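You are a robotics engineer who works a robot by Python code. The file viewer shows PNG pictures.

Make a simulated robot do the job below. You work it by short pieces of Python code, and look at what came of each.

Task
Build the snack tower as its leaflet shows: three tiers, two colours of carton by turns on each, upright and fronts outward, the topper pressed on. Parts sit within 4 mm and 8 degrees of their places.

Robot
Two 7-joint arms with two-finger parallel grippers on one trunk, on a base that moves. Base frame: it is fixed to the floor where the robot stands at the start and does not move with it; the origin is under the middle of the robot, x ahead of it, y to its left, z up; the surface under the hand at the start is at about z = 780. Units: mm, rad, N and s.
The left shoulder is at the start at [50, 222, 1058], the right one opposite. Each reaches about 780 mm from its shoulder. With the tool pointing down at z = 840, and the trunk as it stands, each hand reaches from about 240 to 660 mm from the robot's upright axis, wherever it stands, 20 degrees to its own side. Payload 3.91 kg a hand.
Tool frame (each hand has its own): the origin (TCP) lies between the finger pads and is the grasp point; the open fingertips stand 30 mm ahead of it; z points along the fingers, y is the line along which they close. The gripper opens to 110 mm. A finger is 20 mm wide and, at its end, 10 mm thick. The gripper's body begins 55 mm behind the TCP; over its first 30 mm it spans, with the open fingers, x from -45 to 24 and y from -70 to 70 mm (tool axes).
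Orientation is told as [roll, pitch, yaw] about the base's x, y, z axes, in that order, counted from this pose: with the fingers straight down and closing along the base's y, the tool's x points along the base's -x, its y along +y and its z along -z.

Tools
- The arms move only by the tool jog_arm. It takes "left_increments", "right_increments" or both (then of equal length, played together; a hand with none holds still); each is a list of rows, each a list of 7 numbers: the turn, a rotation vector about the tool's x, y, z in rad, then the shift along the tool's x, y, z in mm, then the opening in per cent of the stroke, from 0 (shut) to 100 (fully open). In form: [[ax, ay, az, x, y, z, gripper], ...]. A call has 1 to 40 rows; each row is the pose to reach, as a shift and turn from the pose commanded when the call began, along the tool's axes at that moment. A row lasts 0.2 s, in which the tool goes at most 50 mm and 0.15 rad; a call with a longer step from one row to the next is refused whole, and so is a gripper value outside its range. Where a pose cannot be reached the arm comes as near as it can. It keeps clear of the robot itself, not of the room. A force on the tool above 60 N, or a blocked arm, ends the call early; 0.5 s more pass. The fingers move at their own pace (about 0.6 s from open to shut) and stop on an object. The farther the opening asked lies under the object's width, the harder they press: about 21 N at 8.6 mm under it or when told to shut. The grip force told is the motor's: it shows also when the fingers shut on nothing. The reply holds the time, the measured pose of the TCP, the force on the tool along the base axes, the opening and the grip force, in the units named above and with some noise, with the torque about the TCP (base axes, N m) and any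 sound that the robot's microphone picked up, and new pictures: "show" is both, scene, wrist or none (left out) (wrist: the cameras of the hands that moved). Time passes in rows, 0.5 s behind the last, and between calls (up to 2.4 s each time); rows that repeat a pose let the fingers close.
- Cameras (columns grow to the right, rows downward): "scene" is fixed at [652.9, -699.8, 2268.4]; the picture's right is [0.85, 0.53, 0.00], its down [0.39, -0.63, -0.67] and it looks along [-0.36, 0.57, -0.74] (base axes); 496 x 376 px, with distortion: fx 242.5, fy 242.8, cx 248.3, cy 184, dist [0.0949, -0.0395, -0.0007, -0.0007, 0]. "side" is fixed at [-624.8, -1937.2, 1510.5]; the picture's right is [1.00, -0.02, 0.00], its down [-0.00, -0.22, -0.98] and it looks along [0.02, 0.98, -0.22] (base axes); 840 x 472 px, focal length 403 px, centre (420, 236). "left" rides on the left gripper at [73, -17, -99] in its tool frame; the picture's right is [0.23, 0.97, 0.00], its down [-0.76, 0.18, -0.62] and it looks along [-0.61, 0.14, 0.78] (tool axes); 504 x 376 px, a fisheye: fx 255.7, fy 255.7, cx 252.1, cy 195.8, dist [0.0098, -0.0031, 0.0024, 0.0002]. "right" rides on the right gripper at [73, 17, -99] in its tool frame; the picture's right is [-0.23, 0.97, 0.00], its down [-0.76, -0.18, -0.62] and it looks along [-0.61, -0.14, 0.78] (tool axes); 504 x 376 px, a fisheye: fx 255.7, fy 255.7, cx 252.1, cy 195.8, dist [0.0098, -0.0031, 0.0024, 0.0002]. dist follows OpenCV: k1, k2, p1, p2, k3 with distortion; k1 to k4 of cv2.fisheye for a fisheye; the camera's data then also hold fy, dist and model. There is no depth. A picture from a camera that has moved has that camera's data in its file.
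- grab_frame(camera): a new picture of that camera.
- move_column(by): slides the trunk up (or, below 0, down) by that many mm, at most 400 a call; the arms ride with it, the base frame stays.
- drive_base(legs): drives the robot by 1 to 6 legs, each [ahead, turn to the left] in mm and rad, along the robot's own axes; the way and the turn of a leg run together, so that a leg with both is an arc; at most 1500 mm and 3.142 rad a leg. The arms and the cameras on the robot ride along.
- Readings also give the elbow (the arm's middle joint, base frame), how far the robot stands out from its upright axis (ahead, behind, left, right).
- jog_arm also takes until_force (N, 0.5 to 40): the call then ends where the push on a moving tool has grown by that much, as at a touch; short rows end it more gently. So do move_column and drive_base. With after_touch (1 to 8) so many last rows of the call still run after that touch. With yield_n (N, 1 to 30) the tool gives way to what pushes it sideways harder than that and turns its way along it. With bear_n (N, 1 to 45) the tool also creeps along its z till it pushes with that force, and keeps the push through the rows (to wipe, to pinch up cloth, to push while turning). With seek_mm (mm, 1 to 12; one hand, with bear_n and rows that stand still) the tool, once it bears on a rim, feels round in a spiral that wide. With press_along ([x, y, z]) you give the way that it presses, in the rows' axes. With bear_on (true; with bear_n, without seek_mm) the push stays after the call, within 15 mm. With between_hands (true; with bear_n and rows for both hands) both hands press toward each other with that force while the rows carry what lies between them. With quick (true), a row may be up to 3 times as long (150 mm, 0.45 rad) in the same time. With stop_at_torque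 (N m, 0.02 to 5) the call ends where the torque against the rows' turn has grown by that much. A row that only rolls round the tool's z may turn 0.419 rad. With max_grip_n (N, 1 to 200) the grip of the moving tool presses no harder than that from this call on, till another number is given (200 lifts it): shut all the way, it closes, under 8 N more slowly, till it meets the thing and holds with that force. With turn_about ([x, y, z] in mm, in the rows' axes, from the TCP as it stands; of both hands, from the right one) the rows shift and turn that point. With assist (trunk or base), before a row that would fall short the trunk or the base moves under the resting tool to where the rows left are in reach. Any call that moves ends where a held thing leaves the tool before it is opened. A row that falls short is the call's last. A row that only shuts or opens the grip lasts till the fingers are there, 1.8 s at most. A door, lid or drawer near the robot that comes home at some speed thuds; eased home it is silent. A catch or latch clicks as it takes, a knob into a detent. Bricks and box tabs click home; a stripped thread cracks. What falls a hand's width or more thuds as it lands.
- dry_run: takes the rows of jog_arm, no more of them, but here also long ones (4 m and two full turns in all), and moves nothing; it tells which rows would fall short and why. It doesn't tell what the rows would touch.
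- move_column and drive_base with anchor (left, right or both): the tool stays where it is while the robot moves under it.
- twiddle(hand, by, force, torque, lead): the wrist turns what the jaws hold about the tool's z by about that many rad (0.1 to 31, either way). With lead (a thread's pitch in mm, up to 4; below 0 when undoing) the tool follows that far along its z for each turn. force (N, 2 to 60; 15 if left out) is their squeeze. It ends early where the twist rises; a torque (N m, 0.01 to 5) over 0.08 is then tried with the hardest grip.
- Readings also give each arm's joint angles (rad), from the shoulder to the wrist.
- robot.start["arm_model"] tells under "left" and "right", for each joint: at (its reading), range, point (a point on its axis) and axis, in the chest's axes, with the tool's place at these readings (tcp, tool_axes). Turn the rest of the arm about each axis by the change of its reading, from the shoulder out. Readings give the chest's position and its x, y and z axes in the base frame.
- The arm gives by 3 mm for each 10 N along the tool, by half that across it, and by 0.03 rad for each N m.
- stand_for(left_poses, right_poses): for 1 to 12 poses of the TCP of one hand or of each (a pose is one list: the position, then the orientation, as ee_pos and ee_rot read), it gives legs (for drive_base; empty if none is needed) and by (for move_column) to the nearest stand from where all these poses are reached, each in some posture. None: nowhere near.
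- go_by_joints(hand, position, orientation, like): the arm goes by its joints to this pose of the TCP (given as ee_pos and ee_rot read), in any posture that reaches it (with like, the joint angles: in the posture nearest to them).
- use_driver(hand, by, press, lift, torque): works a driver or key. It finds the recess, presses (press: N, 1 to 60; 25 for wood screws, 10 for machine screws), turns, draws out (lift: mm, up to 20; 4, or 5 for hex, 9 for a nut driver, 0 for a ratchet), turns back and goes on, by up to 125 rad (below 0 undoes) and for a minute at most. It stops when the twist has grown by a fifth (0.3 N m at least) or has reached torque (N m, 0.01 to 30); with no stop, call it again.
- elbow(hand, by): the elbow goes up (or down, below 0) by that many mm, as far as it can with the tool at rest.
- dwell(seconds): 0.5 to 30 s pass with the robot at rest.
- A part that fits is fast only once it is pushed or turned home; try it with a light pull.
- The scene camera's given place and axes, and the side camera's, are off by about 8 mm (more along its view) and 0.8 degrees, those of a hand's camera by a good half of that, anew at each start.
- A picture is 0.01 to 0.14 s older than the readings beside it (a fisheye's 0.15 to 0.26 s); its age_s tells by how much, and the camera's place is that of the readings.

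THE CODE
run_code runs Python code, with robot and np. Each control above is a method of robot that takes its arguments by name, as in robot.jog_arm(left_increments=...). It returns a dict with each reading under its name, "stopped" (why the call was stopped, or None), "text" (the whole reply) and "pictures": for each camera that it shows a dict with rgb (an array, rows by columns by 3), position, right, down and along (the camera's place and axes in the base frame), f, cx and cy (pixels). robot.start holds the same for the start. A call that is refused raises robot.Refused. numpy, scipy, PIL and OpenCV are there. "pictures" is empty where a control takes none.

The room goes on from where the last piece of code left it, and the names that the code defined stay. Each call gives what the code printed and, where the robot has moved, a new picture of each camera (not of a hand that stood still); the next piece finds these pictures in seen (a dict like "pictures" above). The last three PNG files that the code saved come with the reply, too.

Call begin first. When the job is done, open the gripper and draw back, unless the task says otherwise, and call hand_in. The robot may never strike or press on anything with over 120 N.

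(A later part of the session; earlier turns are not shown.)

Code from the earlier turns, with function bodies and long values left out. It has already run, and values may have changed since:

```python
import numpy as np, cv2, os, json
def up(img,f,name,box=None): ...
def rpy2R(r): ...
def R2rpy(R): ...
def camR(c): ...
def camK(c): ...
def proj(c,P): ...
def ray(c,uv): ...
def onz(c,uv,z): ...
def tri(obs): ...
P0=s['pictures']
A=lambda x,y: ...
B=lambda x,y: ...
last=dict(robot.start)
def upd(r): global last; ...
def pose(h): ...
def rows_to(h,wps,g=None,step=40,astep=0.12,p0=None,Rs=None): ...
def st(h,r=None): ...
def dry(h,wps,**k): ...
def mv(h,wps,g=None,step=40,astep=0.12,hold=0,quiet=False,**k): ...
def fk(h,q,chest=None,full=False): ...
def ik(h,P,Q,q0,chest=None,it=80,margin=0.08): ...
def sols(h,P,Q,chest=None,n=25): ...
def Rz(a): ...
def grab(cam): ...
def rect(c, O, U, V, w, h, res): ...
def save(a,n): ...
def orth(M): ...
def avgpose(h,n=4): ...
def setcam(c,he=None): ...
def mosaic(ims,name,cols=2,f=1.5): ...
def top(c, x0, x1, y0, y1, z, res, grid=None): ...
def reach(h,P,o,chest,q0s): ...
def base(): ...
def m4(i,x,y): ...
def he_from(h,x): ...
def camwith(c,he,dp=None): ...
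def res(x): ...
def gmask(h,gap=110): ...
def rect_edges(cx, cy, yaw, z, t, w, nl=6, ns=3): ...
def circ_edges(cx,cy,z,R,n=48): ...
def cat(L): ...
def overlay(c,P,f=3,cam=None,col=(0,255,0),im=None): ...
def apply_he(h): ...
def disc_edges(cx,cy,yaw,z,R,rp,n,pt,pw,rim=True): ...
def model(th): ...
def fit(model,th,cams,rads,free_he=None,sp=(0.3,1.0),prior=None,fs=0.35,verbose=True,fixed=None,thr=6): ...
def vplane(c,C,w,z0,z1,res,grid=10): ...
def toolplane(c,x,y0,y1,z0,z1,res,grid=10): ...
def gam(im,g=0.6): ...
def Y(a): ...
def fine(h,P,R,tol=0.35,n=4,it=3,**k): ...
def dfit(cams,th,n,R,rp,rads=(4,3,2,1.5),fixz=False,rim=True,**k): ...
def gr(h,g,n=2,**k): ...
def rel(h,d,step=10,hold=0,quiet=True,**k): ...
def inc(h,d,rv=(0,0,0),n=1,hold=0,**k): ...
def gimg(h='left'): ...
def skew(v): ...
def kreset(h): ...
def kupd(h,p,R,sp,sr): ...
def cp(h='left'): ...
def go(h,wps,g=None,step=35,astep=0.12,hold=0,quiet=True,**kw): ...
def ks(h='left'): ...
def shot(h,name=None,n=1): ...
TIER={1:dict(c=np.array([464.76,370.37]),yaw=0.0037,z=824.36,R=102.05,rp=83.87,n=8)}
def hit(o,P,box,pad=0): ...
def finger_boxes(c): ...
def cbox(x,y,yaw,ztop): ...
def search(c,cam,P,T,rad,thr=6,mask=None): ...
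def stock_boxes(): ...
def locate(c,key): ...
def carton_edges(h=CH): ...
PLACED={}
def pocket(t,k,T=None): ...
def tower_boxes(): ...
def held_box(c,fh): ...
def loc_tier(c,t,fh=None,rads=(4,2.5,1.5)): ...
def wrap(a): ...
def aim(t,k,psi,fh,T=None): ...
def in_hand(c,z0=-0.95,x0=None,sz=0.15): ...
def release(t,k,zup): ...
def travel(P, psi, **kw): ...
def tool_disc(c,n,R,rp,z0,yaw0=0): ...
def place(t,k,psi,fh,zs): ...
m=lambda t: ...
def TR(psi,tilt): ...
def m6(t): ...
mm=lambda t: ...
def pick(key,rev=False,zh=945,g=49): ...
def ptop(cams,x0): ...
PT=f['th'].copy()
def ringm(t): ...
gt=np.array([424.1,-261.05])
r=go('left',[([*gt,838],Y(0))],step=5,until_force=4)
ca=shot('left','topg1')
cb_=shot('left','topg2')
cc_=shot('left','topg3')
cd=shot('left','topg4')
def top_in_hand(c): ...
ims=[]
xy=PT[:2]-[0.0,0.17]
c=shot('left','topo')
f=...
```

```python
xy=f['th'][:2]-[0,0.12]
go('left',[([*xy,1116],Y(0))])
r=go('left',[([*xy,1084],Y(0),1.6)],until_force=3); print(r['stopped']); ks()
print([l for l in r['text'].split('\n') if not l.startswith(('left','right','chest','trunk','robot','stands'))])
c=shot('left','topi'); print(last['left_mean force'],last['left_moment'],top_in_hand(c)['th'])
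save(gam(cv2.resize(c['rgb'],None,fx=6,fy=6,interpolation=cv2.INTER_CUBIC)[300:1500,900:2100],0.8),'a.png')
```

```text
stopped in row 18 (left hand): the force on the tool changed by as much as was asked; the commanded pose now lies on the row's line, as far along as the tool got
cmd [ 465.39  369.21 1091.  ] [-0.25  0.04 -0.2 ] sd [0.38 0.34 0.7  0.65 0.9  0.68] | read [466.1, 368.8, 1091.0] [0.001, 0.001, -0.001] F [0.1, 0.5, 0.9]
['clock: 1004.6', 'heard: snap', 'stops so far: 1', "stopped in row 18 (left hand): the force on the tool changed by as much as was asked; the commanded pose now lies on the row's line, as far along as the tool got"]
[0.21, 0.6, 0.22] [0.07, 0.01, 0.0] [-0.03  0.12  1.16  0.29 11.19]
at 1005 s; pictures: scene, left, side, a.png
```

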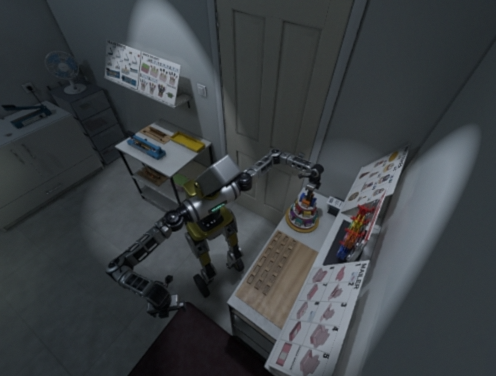

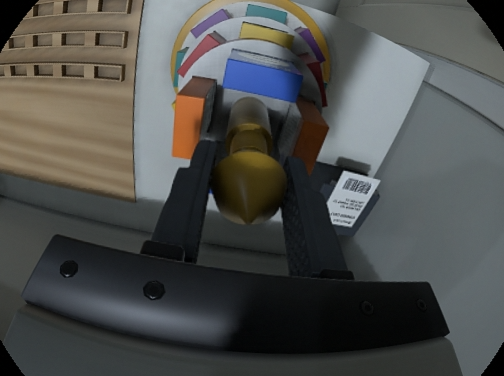

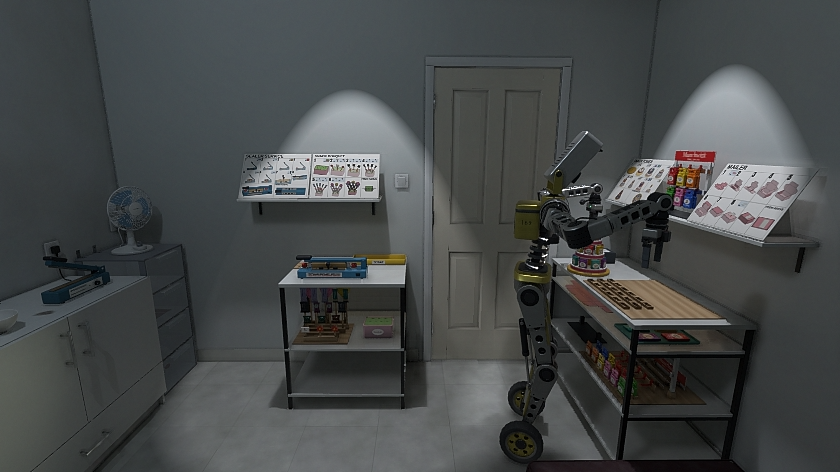

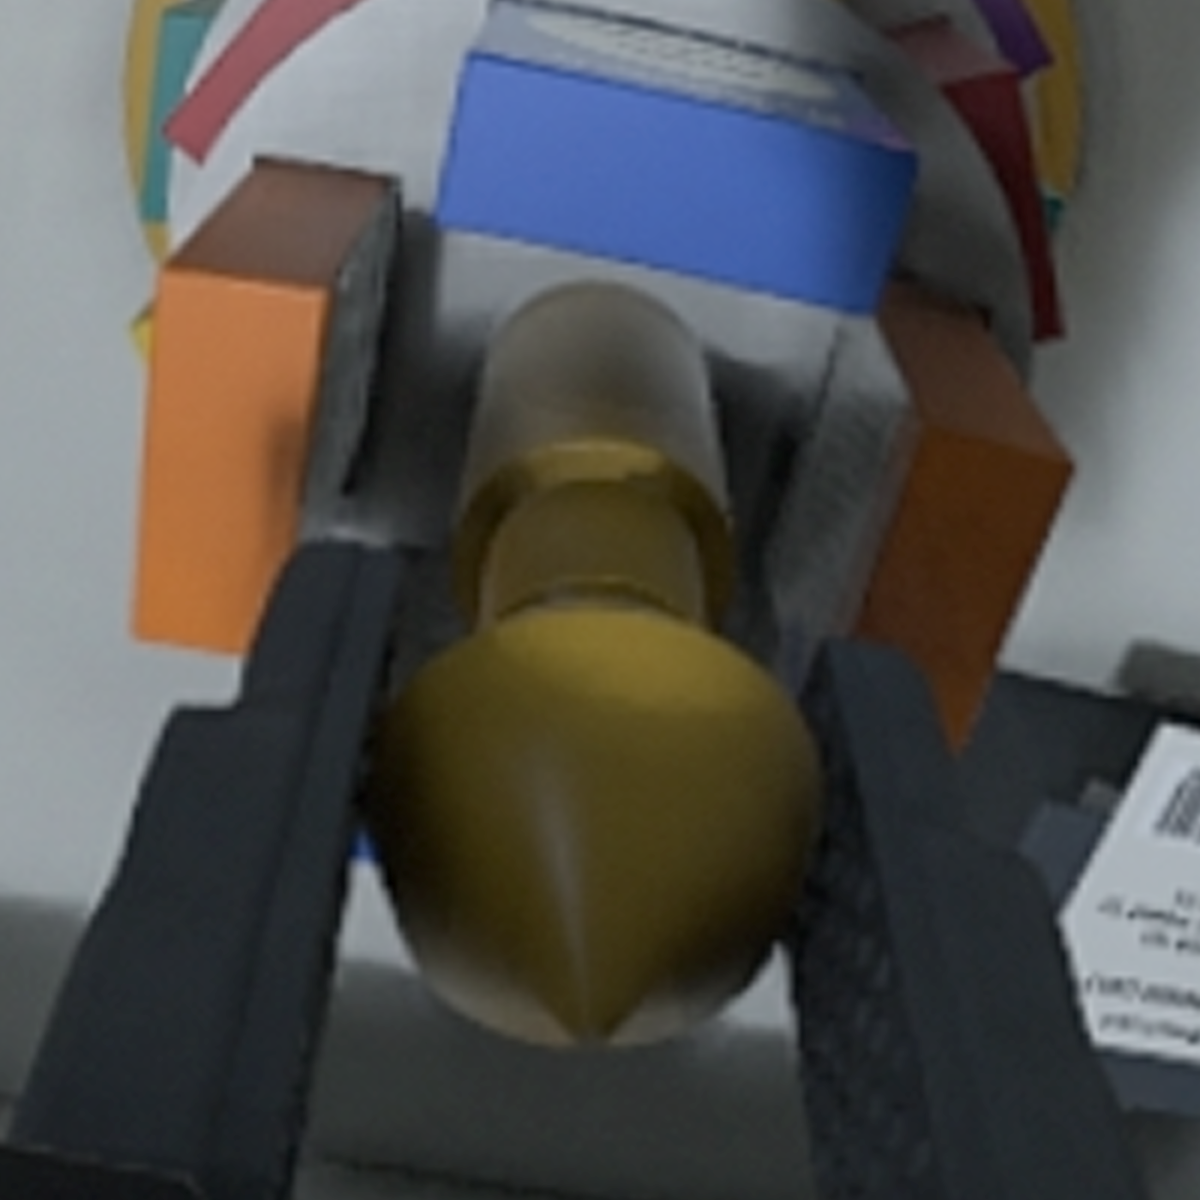

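```python
def heard(r): return [l for l in r['text'].split('\n') if l.startswith('heard')]
def fz(n=3): return np.mean([upd(robot.dwell(seconds=1))['left_mean force'] for i in range(n)],0)
xy=cp()[0][:2]
r=go('left',[([*xy,1083],Y(0),1.2)],until_force=10); print('press',bool(r['stopped']),heard(r),last['left_ee_pos'],fz())
ca=shot('left'); z0=cp()[0][2]
r=go('left',[([*xy,z0+2.8],Y(0),1.4)],until_force=3); print('pull',bool(r['stopped']),heard(r),last['left_ee_pos'],fz())
cb_=shot('left')
pts=np.array([[[226,60]],[[303,76]],[[176,120]],[[327,127]],[[190,10]],[[428,62]]],np.float32)
gA,gB=[cv2.cvtColor(x['rgb'],cv2.COLOR_RGB2GRAY) for x in(ca,cb_)]
print('shift of 4 top-tier corners, board, table corner:',(cv2.calcOpticalFlowPyrLK(gA,gB,pts,None,winSize=(11,11),maxLevel=1)[0]-pts).reshape(-1,2).round(2).tolist())
r=go('left',[([*xy,1083],Y(0),1.2)],until_force=10); print('press',bool(r['stopped']),heard(r),last['left_ee_pos'],fz())
```

```text
press True [] [466.5, 368.5, 1091.0] [0.02 0.84 2.83]
pull False [] [465.5, 369.7, 1091.5] [ 0.1   0.01 -1.54]
shift of 4 top-tier corners, board, table corner: [[0.0, 0.07000000029802322], [0.28999999165534973, 0.3400000035762787], [-0.11999999731779099, 2.0799999237060547], [0.07000000029802322, -0.05000000074505806], [0.33000001311302185, 0.7099999785423279], [-0.2800000011920929, 0.20000000298023224]]
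press True [] [465.0, 368.7, 1090.5] [-0.39  0.28  2.8 ]
at 1020 s; pictures: scene, side
```

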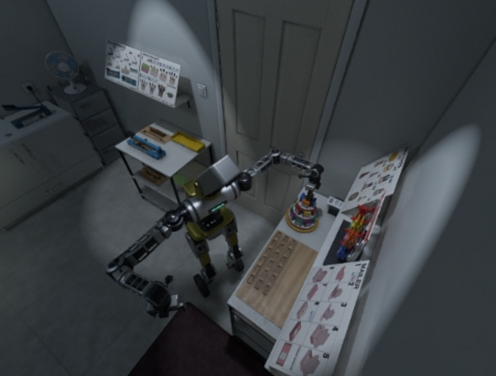

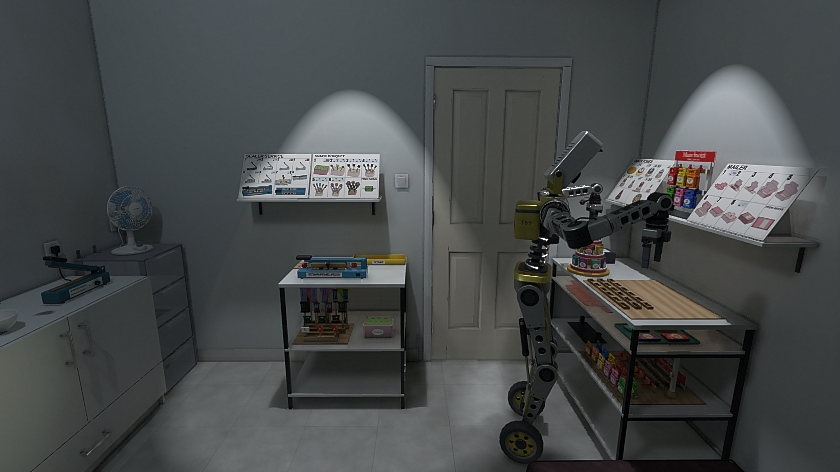

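```python
gr('left',60,4); st('left'); p,R=cp()
go('left',[([p[0],p[1],1130],Y(0),6),([p[0],p[1],1175],Y(0),15)]); gr('left',100,3); kreset('left')
fin=[]
for i,(P,a) in enumerate([([440,370,1172],0.3),([400,370,1165],0),([465,440,1165],-1.57),([500,390,1165],-2.75),([480,330,1165],0.0),([490,320,1165],2.3),([465,300,1165],1.57)]):
    travel(P,a)
    if i not in(0,4): fin.append(shot('left',f'fin{i}'))
ks()
mosaic([c['rgb'][:250,130:380] for c in fin],'a.png',cols=3,f=2)
```

```text
left pos [465.8, 370.3, 1089.9] rot [-0.001, -0.001, -0.001] F [-0.3, -1.3, -0.4] gap 66.6 gF 0.0 elb [184.1, 400.7, 1229.8] stop None t 1021.0
cmd [ 465.14  300.09 1165.05] [  -0.21   -0.03 1569.77] sd [0.26 0.25 0.26 1.3  1.32 1.29] | read [466.5, 300.7, 1165.4] [-0.001, 0.0, 1.57] F [-0.3, -0.3, -1.0]
at 1047 s; pictures: scene, left, side, a.png
```

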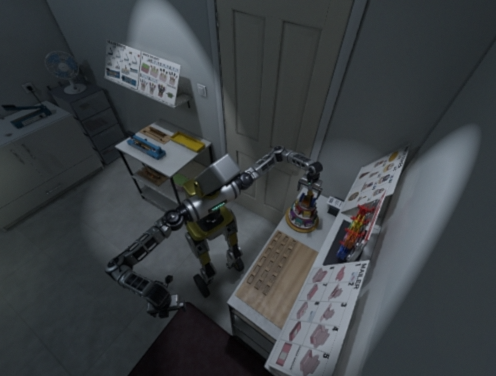

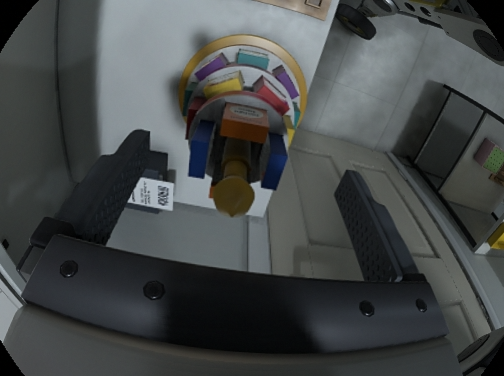

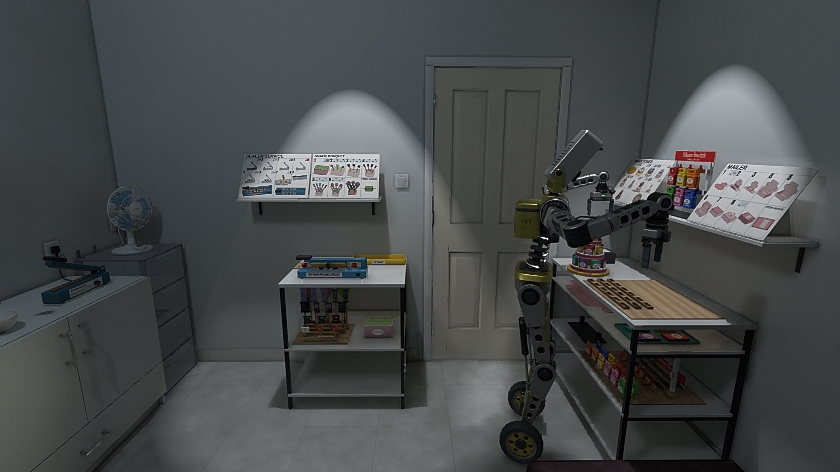

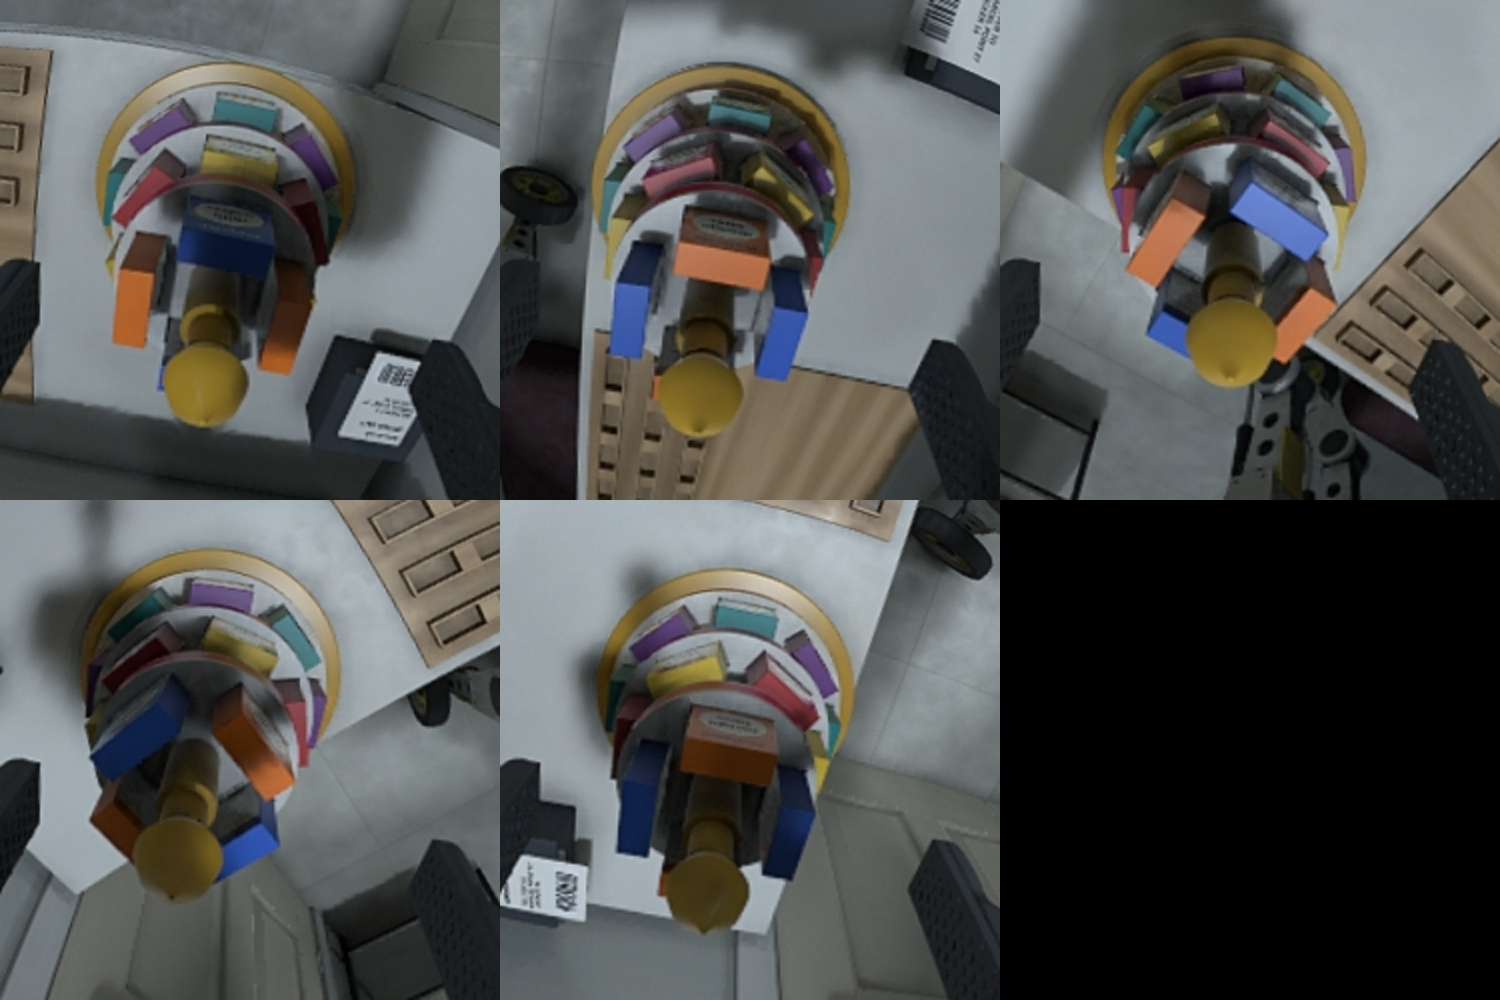

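```python
travel([420,120,1165],0.5); go('left',[([330,110,1060],TR(0.9,0.7))]); side1=shot('left','finside'); go('left',[([380,60,1150],Y(0))]); st('left')
C0=np.array([464.9,370.4]); keys=sorted(PLACED); ideal={}
for (t,k) in keys:
    T=dict(TIER[t],c=C0,yaw=0.0); xy_,a=pocket(t,k,T); ideal[(t,k)]=np.array([*xy_,a,T['z']+48.8])
B=tower_boxes()
for t in(2,3):
    T=TIER[t]
    for a in np.arange(8)*np.pi/8: B.append((np.r_[T['c'],T['z']-12],Rz(a),[T['R']*.975,T['R']*.2,12]))
B+=[(np.r_[PT[:2],1085],Rz(a),[17.5,17.5,16]) for a in(0,.39,.785,1.18)]+[(np.r_[PT[:2],1055],Rz(a),[10,10,15]) for a in(0,.785)]
for c in fin: c['boxes']=B
mf=lambda x:cat([rect_edges(x[4*i],x[4*i+1],x[4*i+2]*1e-3,x[4*i+3],17.73,44.67,10,5) for i in range(18)]+[circ_edges(x[72],x[73],799.5,119.54,120)])
x0=np.r_[np.concatenate([ideal[k]*[1,1,1e3,1] for k in keys]),C0]
f=fit(mf,x0,fin,(2.5,2,1.5),sp=(.4,1.5),prior=[4,4,100,2]*18+[3,3],verbose=True,thr=5)
d=f['th']-x0
for i,k in enumerate(keys): print(k,'dx %.1f dy %.1f dz %.1f  turn %.1f deg'%(d[4*i],d[4*i+1],d[4*i+3],np.degrees(d[4*i+2]*1e-3)))
print('board',f['th'][72:])
for c in fin: c['boxes']=[]
def arcm(t):
    return circ_edges(t[0],t[1],t[2],18.8,60)
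g=fit(arcm,[465.3,369.9,1083.5],fin,(3,2,1.5),sp=(.4,1.5),verbose=False); print('topper ring',g['th'],'expected z',1040.6+830.8-788)
up(side1['rgb'],3,'a.png')
```

```text
!! off track 79.11472682124364 0.46181453054330984
left pos [379.6, 59.7, 1150.7] rot [0.001, 0.002, 0.001] F [0.3, 0.5, 0.1] gap 109.9 gF 0.1 elb [339.6, 321.7, 1229.8] stop None t 1052.5
rad 2.5 n 1517 med|r| 0.21 inl 0.85
rad 2 n 1530 med|r| 0.18 inl 0.88
rad 1.5 n 1525 med|r| 0.16 inl 0.90
(1, 0) dx -1.2 dy 0.1 dz 0.4  turn 0.4 deg
(1, 1) dx -0.6 dy 0.8 dz -0.0  turn -0.2 deg
(1, 2) dx -1.6 dy -0.2 dz -0.5  turn 0.0 deg
(1, 3) dx -1.7 dy -0.7 dz 1.0  turn -1.6 deg
(1, 4) dx -1.0 dy -1.4 dz -0.6  turn 0.5 deg
(1, 5) dx -1.0 dy -0.1 dz 0.2  turn -0.8 deg
(1, 6) dx -1.3 dy -1.0 dz 0.2  turn 0.0 deg
(1, 7) dx -0.6 dy -0.2 dz 0.7  turn 0.0 deg
(2, 0) dx -1.4 dy -0.8 dz 0.3  turn 0.2 deg
(2, 1) dx -0.5 dy 0.3 dz -0.7  turn 0.3 deg
(2, 2) dx -0.0 dy 0.3 dz 0.4  turn -1.0 deg
(2, 3) dx -0.8 dy -0.1 dz 0.2  turn 0.3 deg
(2, 4) dx -1.7 dy -0.0 dz 0.4  turn -0.3 deg
(2, 5) dx -0.0 dy -2.0 dz 0.8  turn -0.5 deg
(3, 0) dx -0.5 dy -0.2 dz -0.1  turn 0.4 deg
(3, 1) dx -0.0 dy -1.5 dz -0.3  turn 0.2 deg
(3, 2) dx -1.1 dy -1.9 dz -0.1  turn -0.0 deg
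(3, 3) dx -0.8 dy -2.0 dz -0.0  turn 0.4 deg
board [464.29 370.32]
topper ring [ 464.45  369.28 1081.86] expected z 1083.3999999999999
at 1053 s; pictures: scene, left, side, a.png
```

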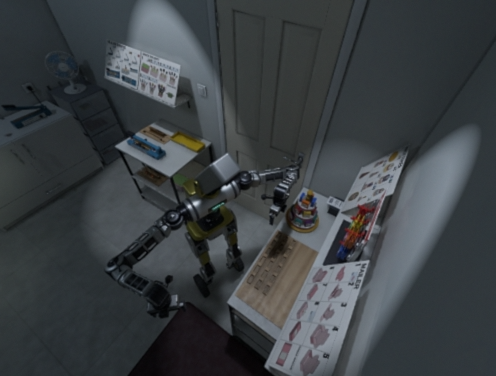

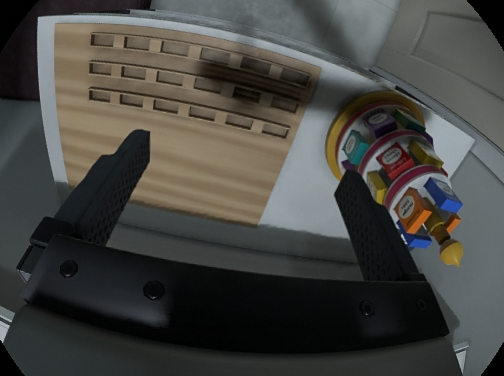

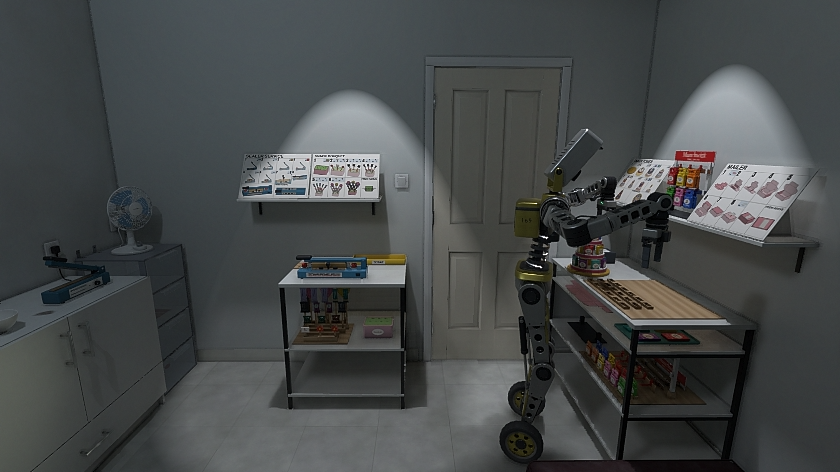

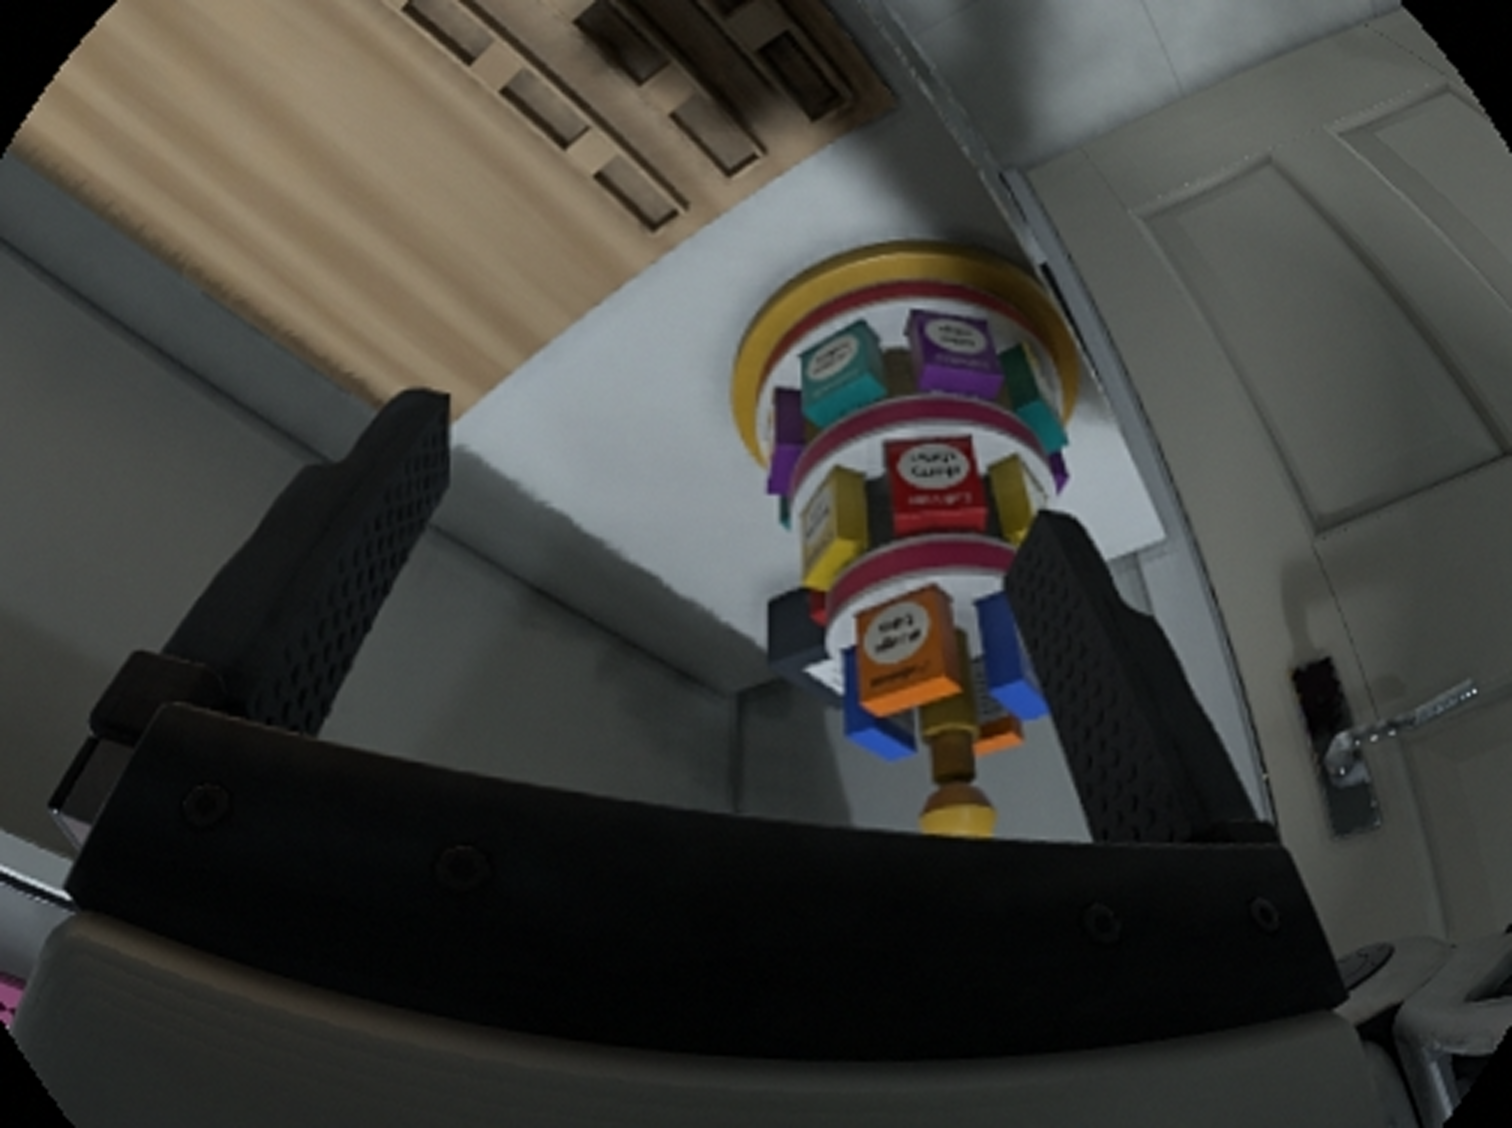

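```python
a=robot.grab_frame(camera='left')['pictures']['left']['rgb']
r=upd(robot.dwell(seconds=8)); print(heard(r)); st('left'); st('right')
b=robot.grab_frame(camera='left')['pictures']['left']['rgb']
A_,B_=[cv2.GaussianBlur(x[80:280,320:490].astype(np.float32),(0,0),1) for x in(a,b)]
print('tower patch change: mean %.2f max %.1f'%(np.abs(A_-B_).mean(),np.abs(A_-B_).max()))
sd=robot.grab_frame(camera='side')['pictures']['side']['rgb']
save(np.hstack([cv2.resize(P0['side']['rgb'][120:430,540:840],None,fx=2.5,fy=2.5,interpolation=cv2.INTER_CUBIC),cv2.resize(sd[120:430,540:840],None,fx=2.5,fy=2.5,interpolation=cv2.INTER_CUBIC)]),'a.png')
```

```text
[]
left pos [379.6, 59.9, 1150.5] rot [-0.001, 0.003, 0.002] F [0.7, -0.2, -1.0] gap 109.9 gF 0.1 elb [337.0, 324.0, 1229.5] stop None t 1060.5
right pos [223.8, -611.5, 1143.8] rot [0.001, 0.001, -0.849] F [0.2, -0.3, 0.4] gap 110.1 gF 0.0 elb [-46.6, -609.4, 1227.0] stop None t 1060.5
tower patch change: mean 15.07 max 147.9
at 1061 s; pictures: scene, side, a.png
```

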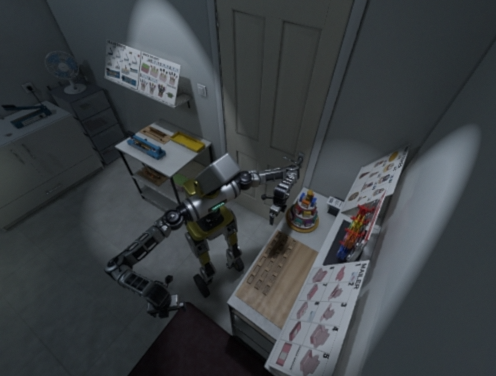

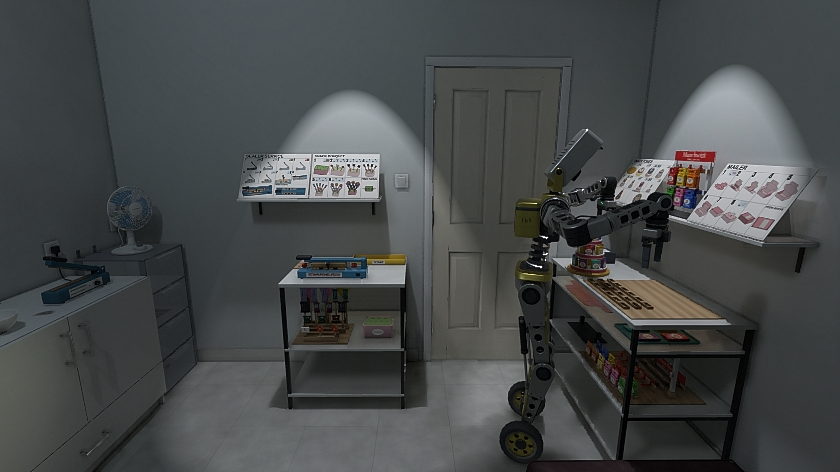

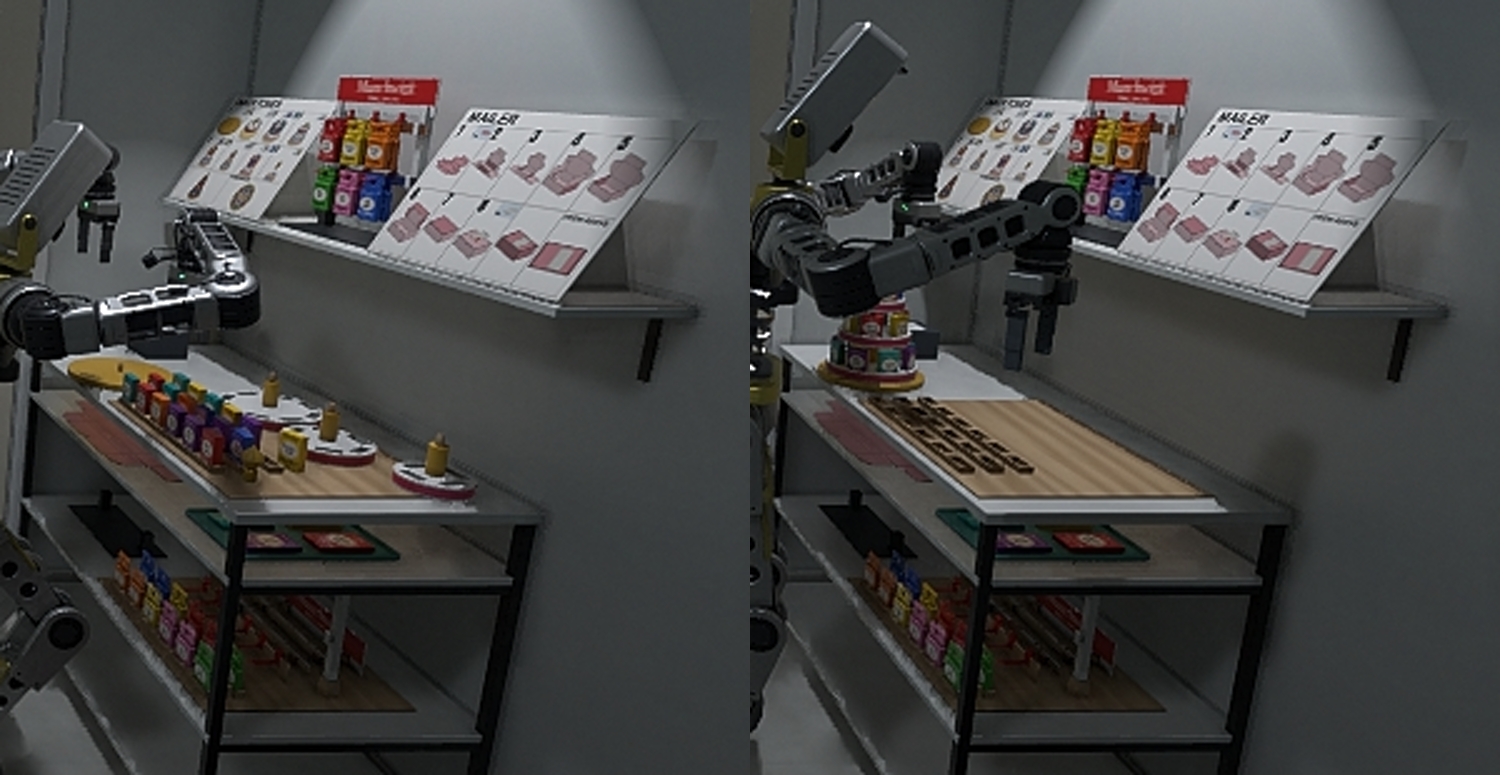

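```python
kreset('left'); c1=shot('left'); r=upd(robot.dwell(seconds=8)); c2=shot('left')
df=lambda x,y,s_:np.abs(cv2.GaussianBlur(x[s_].astype(np.float32),(0,0),1)-cv2.GaussianBlur(y[s_].astype(np.float32),(0,0),1)).mean()
tw=np.s_[80:280,320:490]; rk=np.s_[25:140,85:310]
print('earlier pair: tower %.2f rack %.2f'%(df(a,b,tw),df(a,b,rk)),'| at rest: tower %.2f rack %.2f'%(df(c1['rgb'],c2['rgb'],tw),df(c1['rgb'],c2['rgb'],rk)))
Pm=np.vstack([mf(f['th'])[0],arcm(g['th'])[0]]); ok=np.ones(len(Pm),bool)
for bx in B: ok&=~hit(c2['position'],Pm,bx,-2)
save(overlay(c2,Pm[ok],f=6)[450:1700,1850:2950],'a.png')
```

```text
earlier pair: tower 15.07 rack 18.86 | at rest: tower 3.87 rack 4.59
at 1070 s; pictures: scene, side, a.png
```

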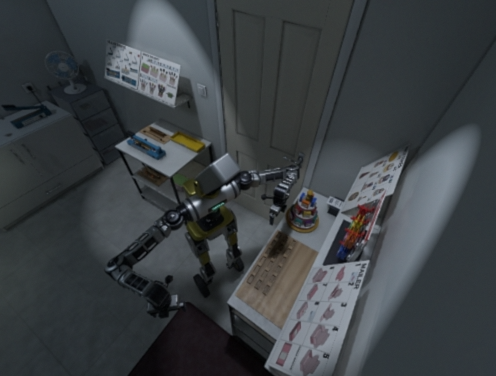

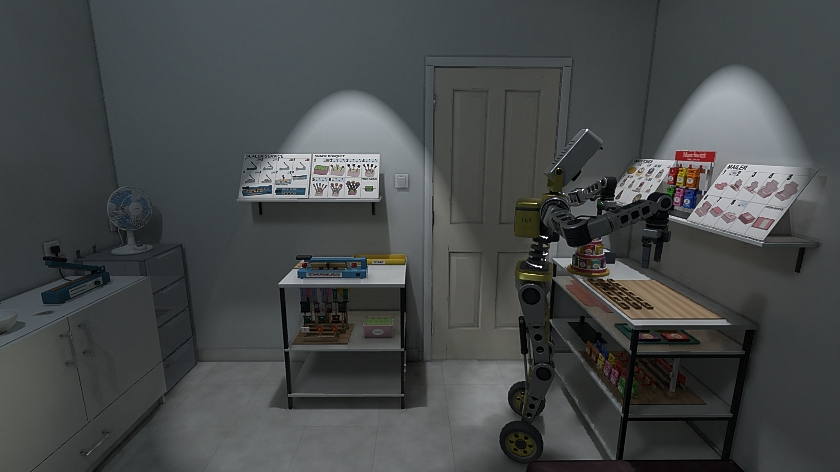

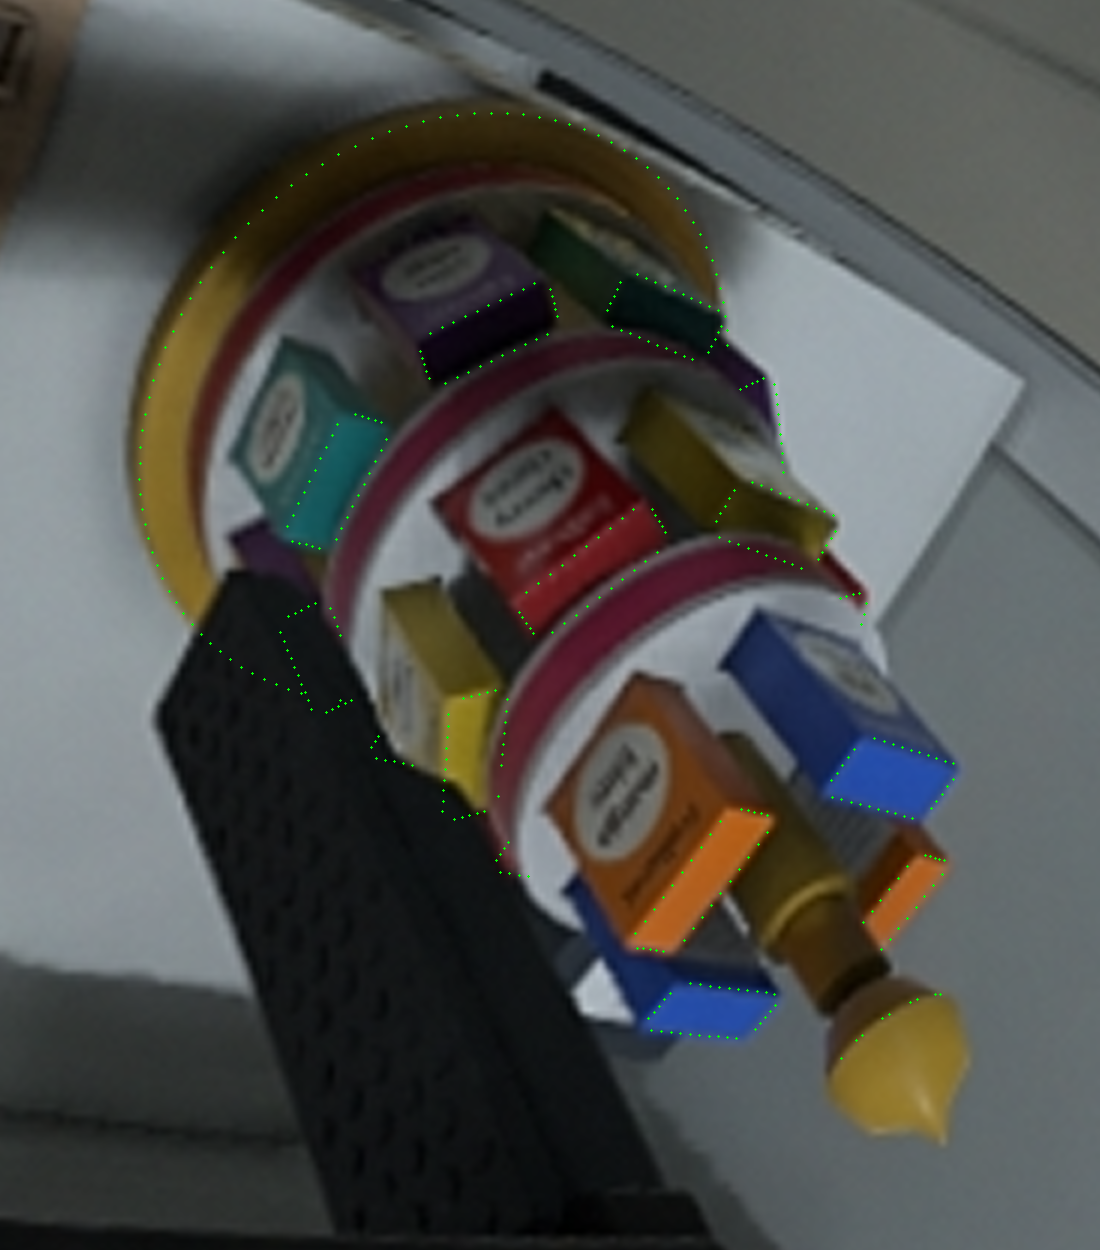

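Request:
hand_in()

```text
Handed in.
```

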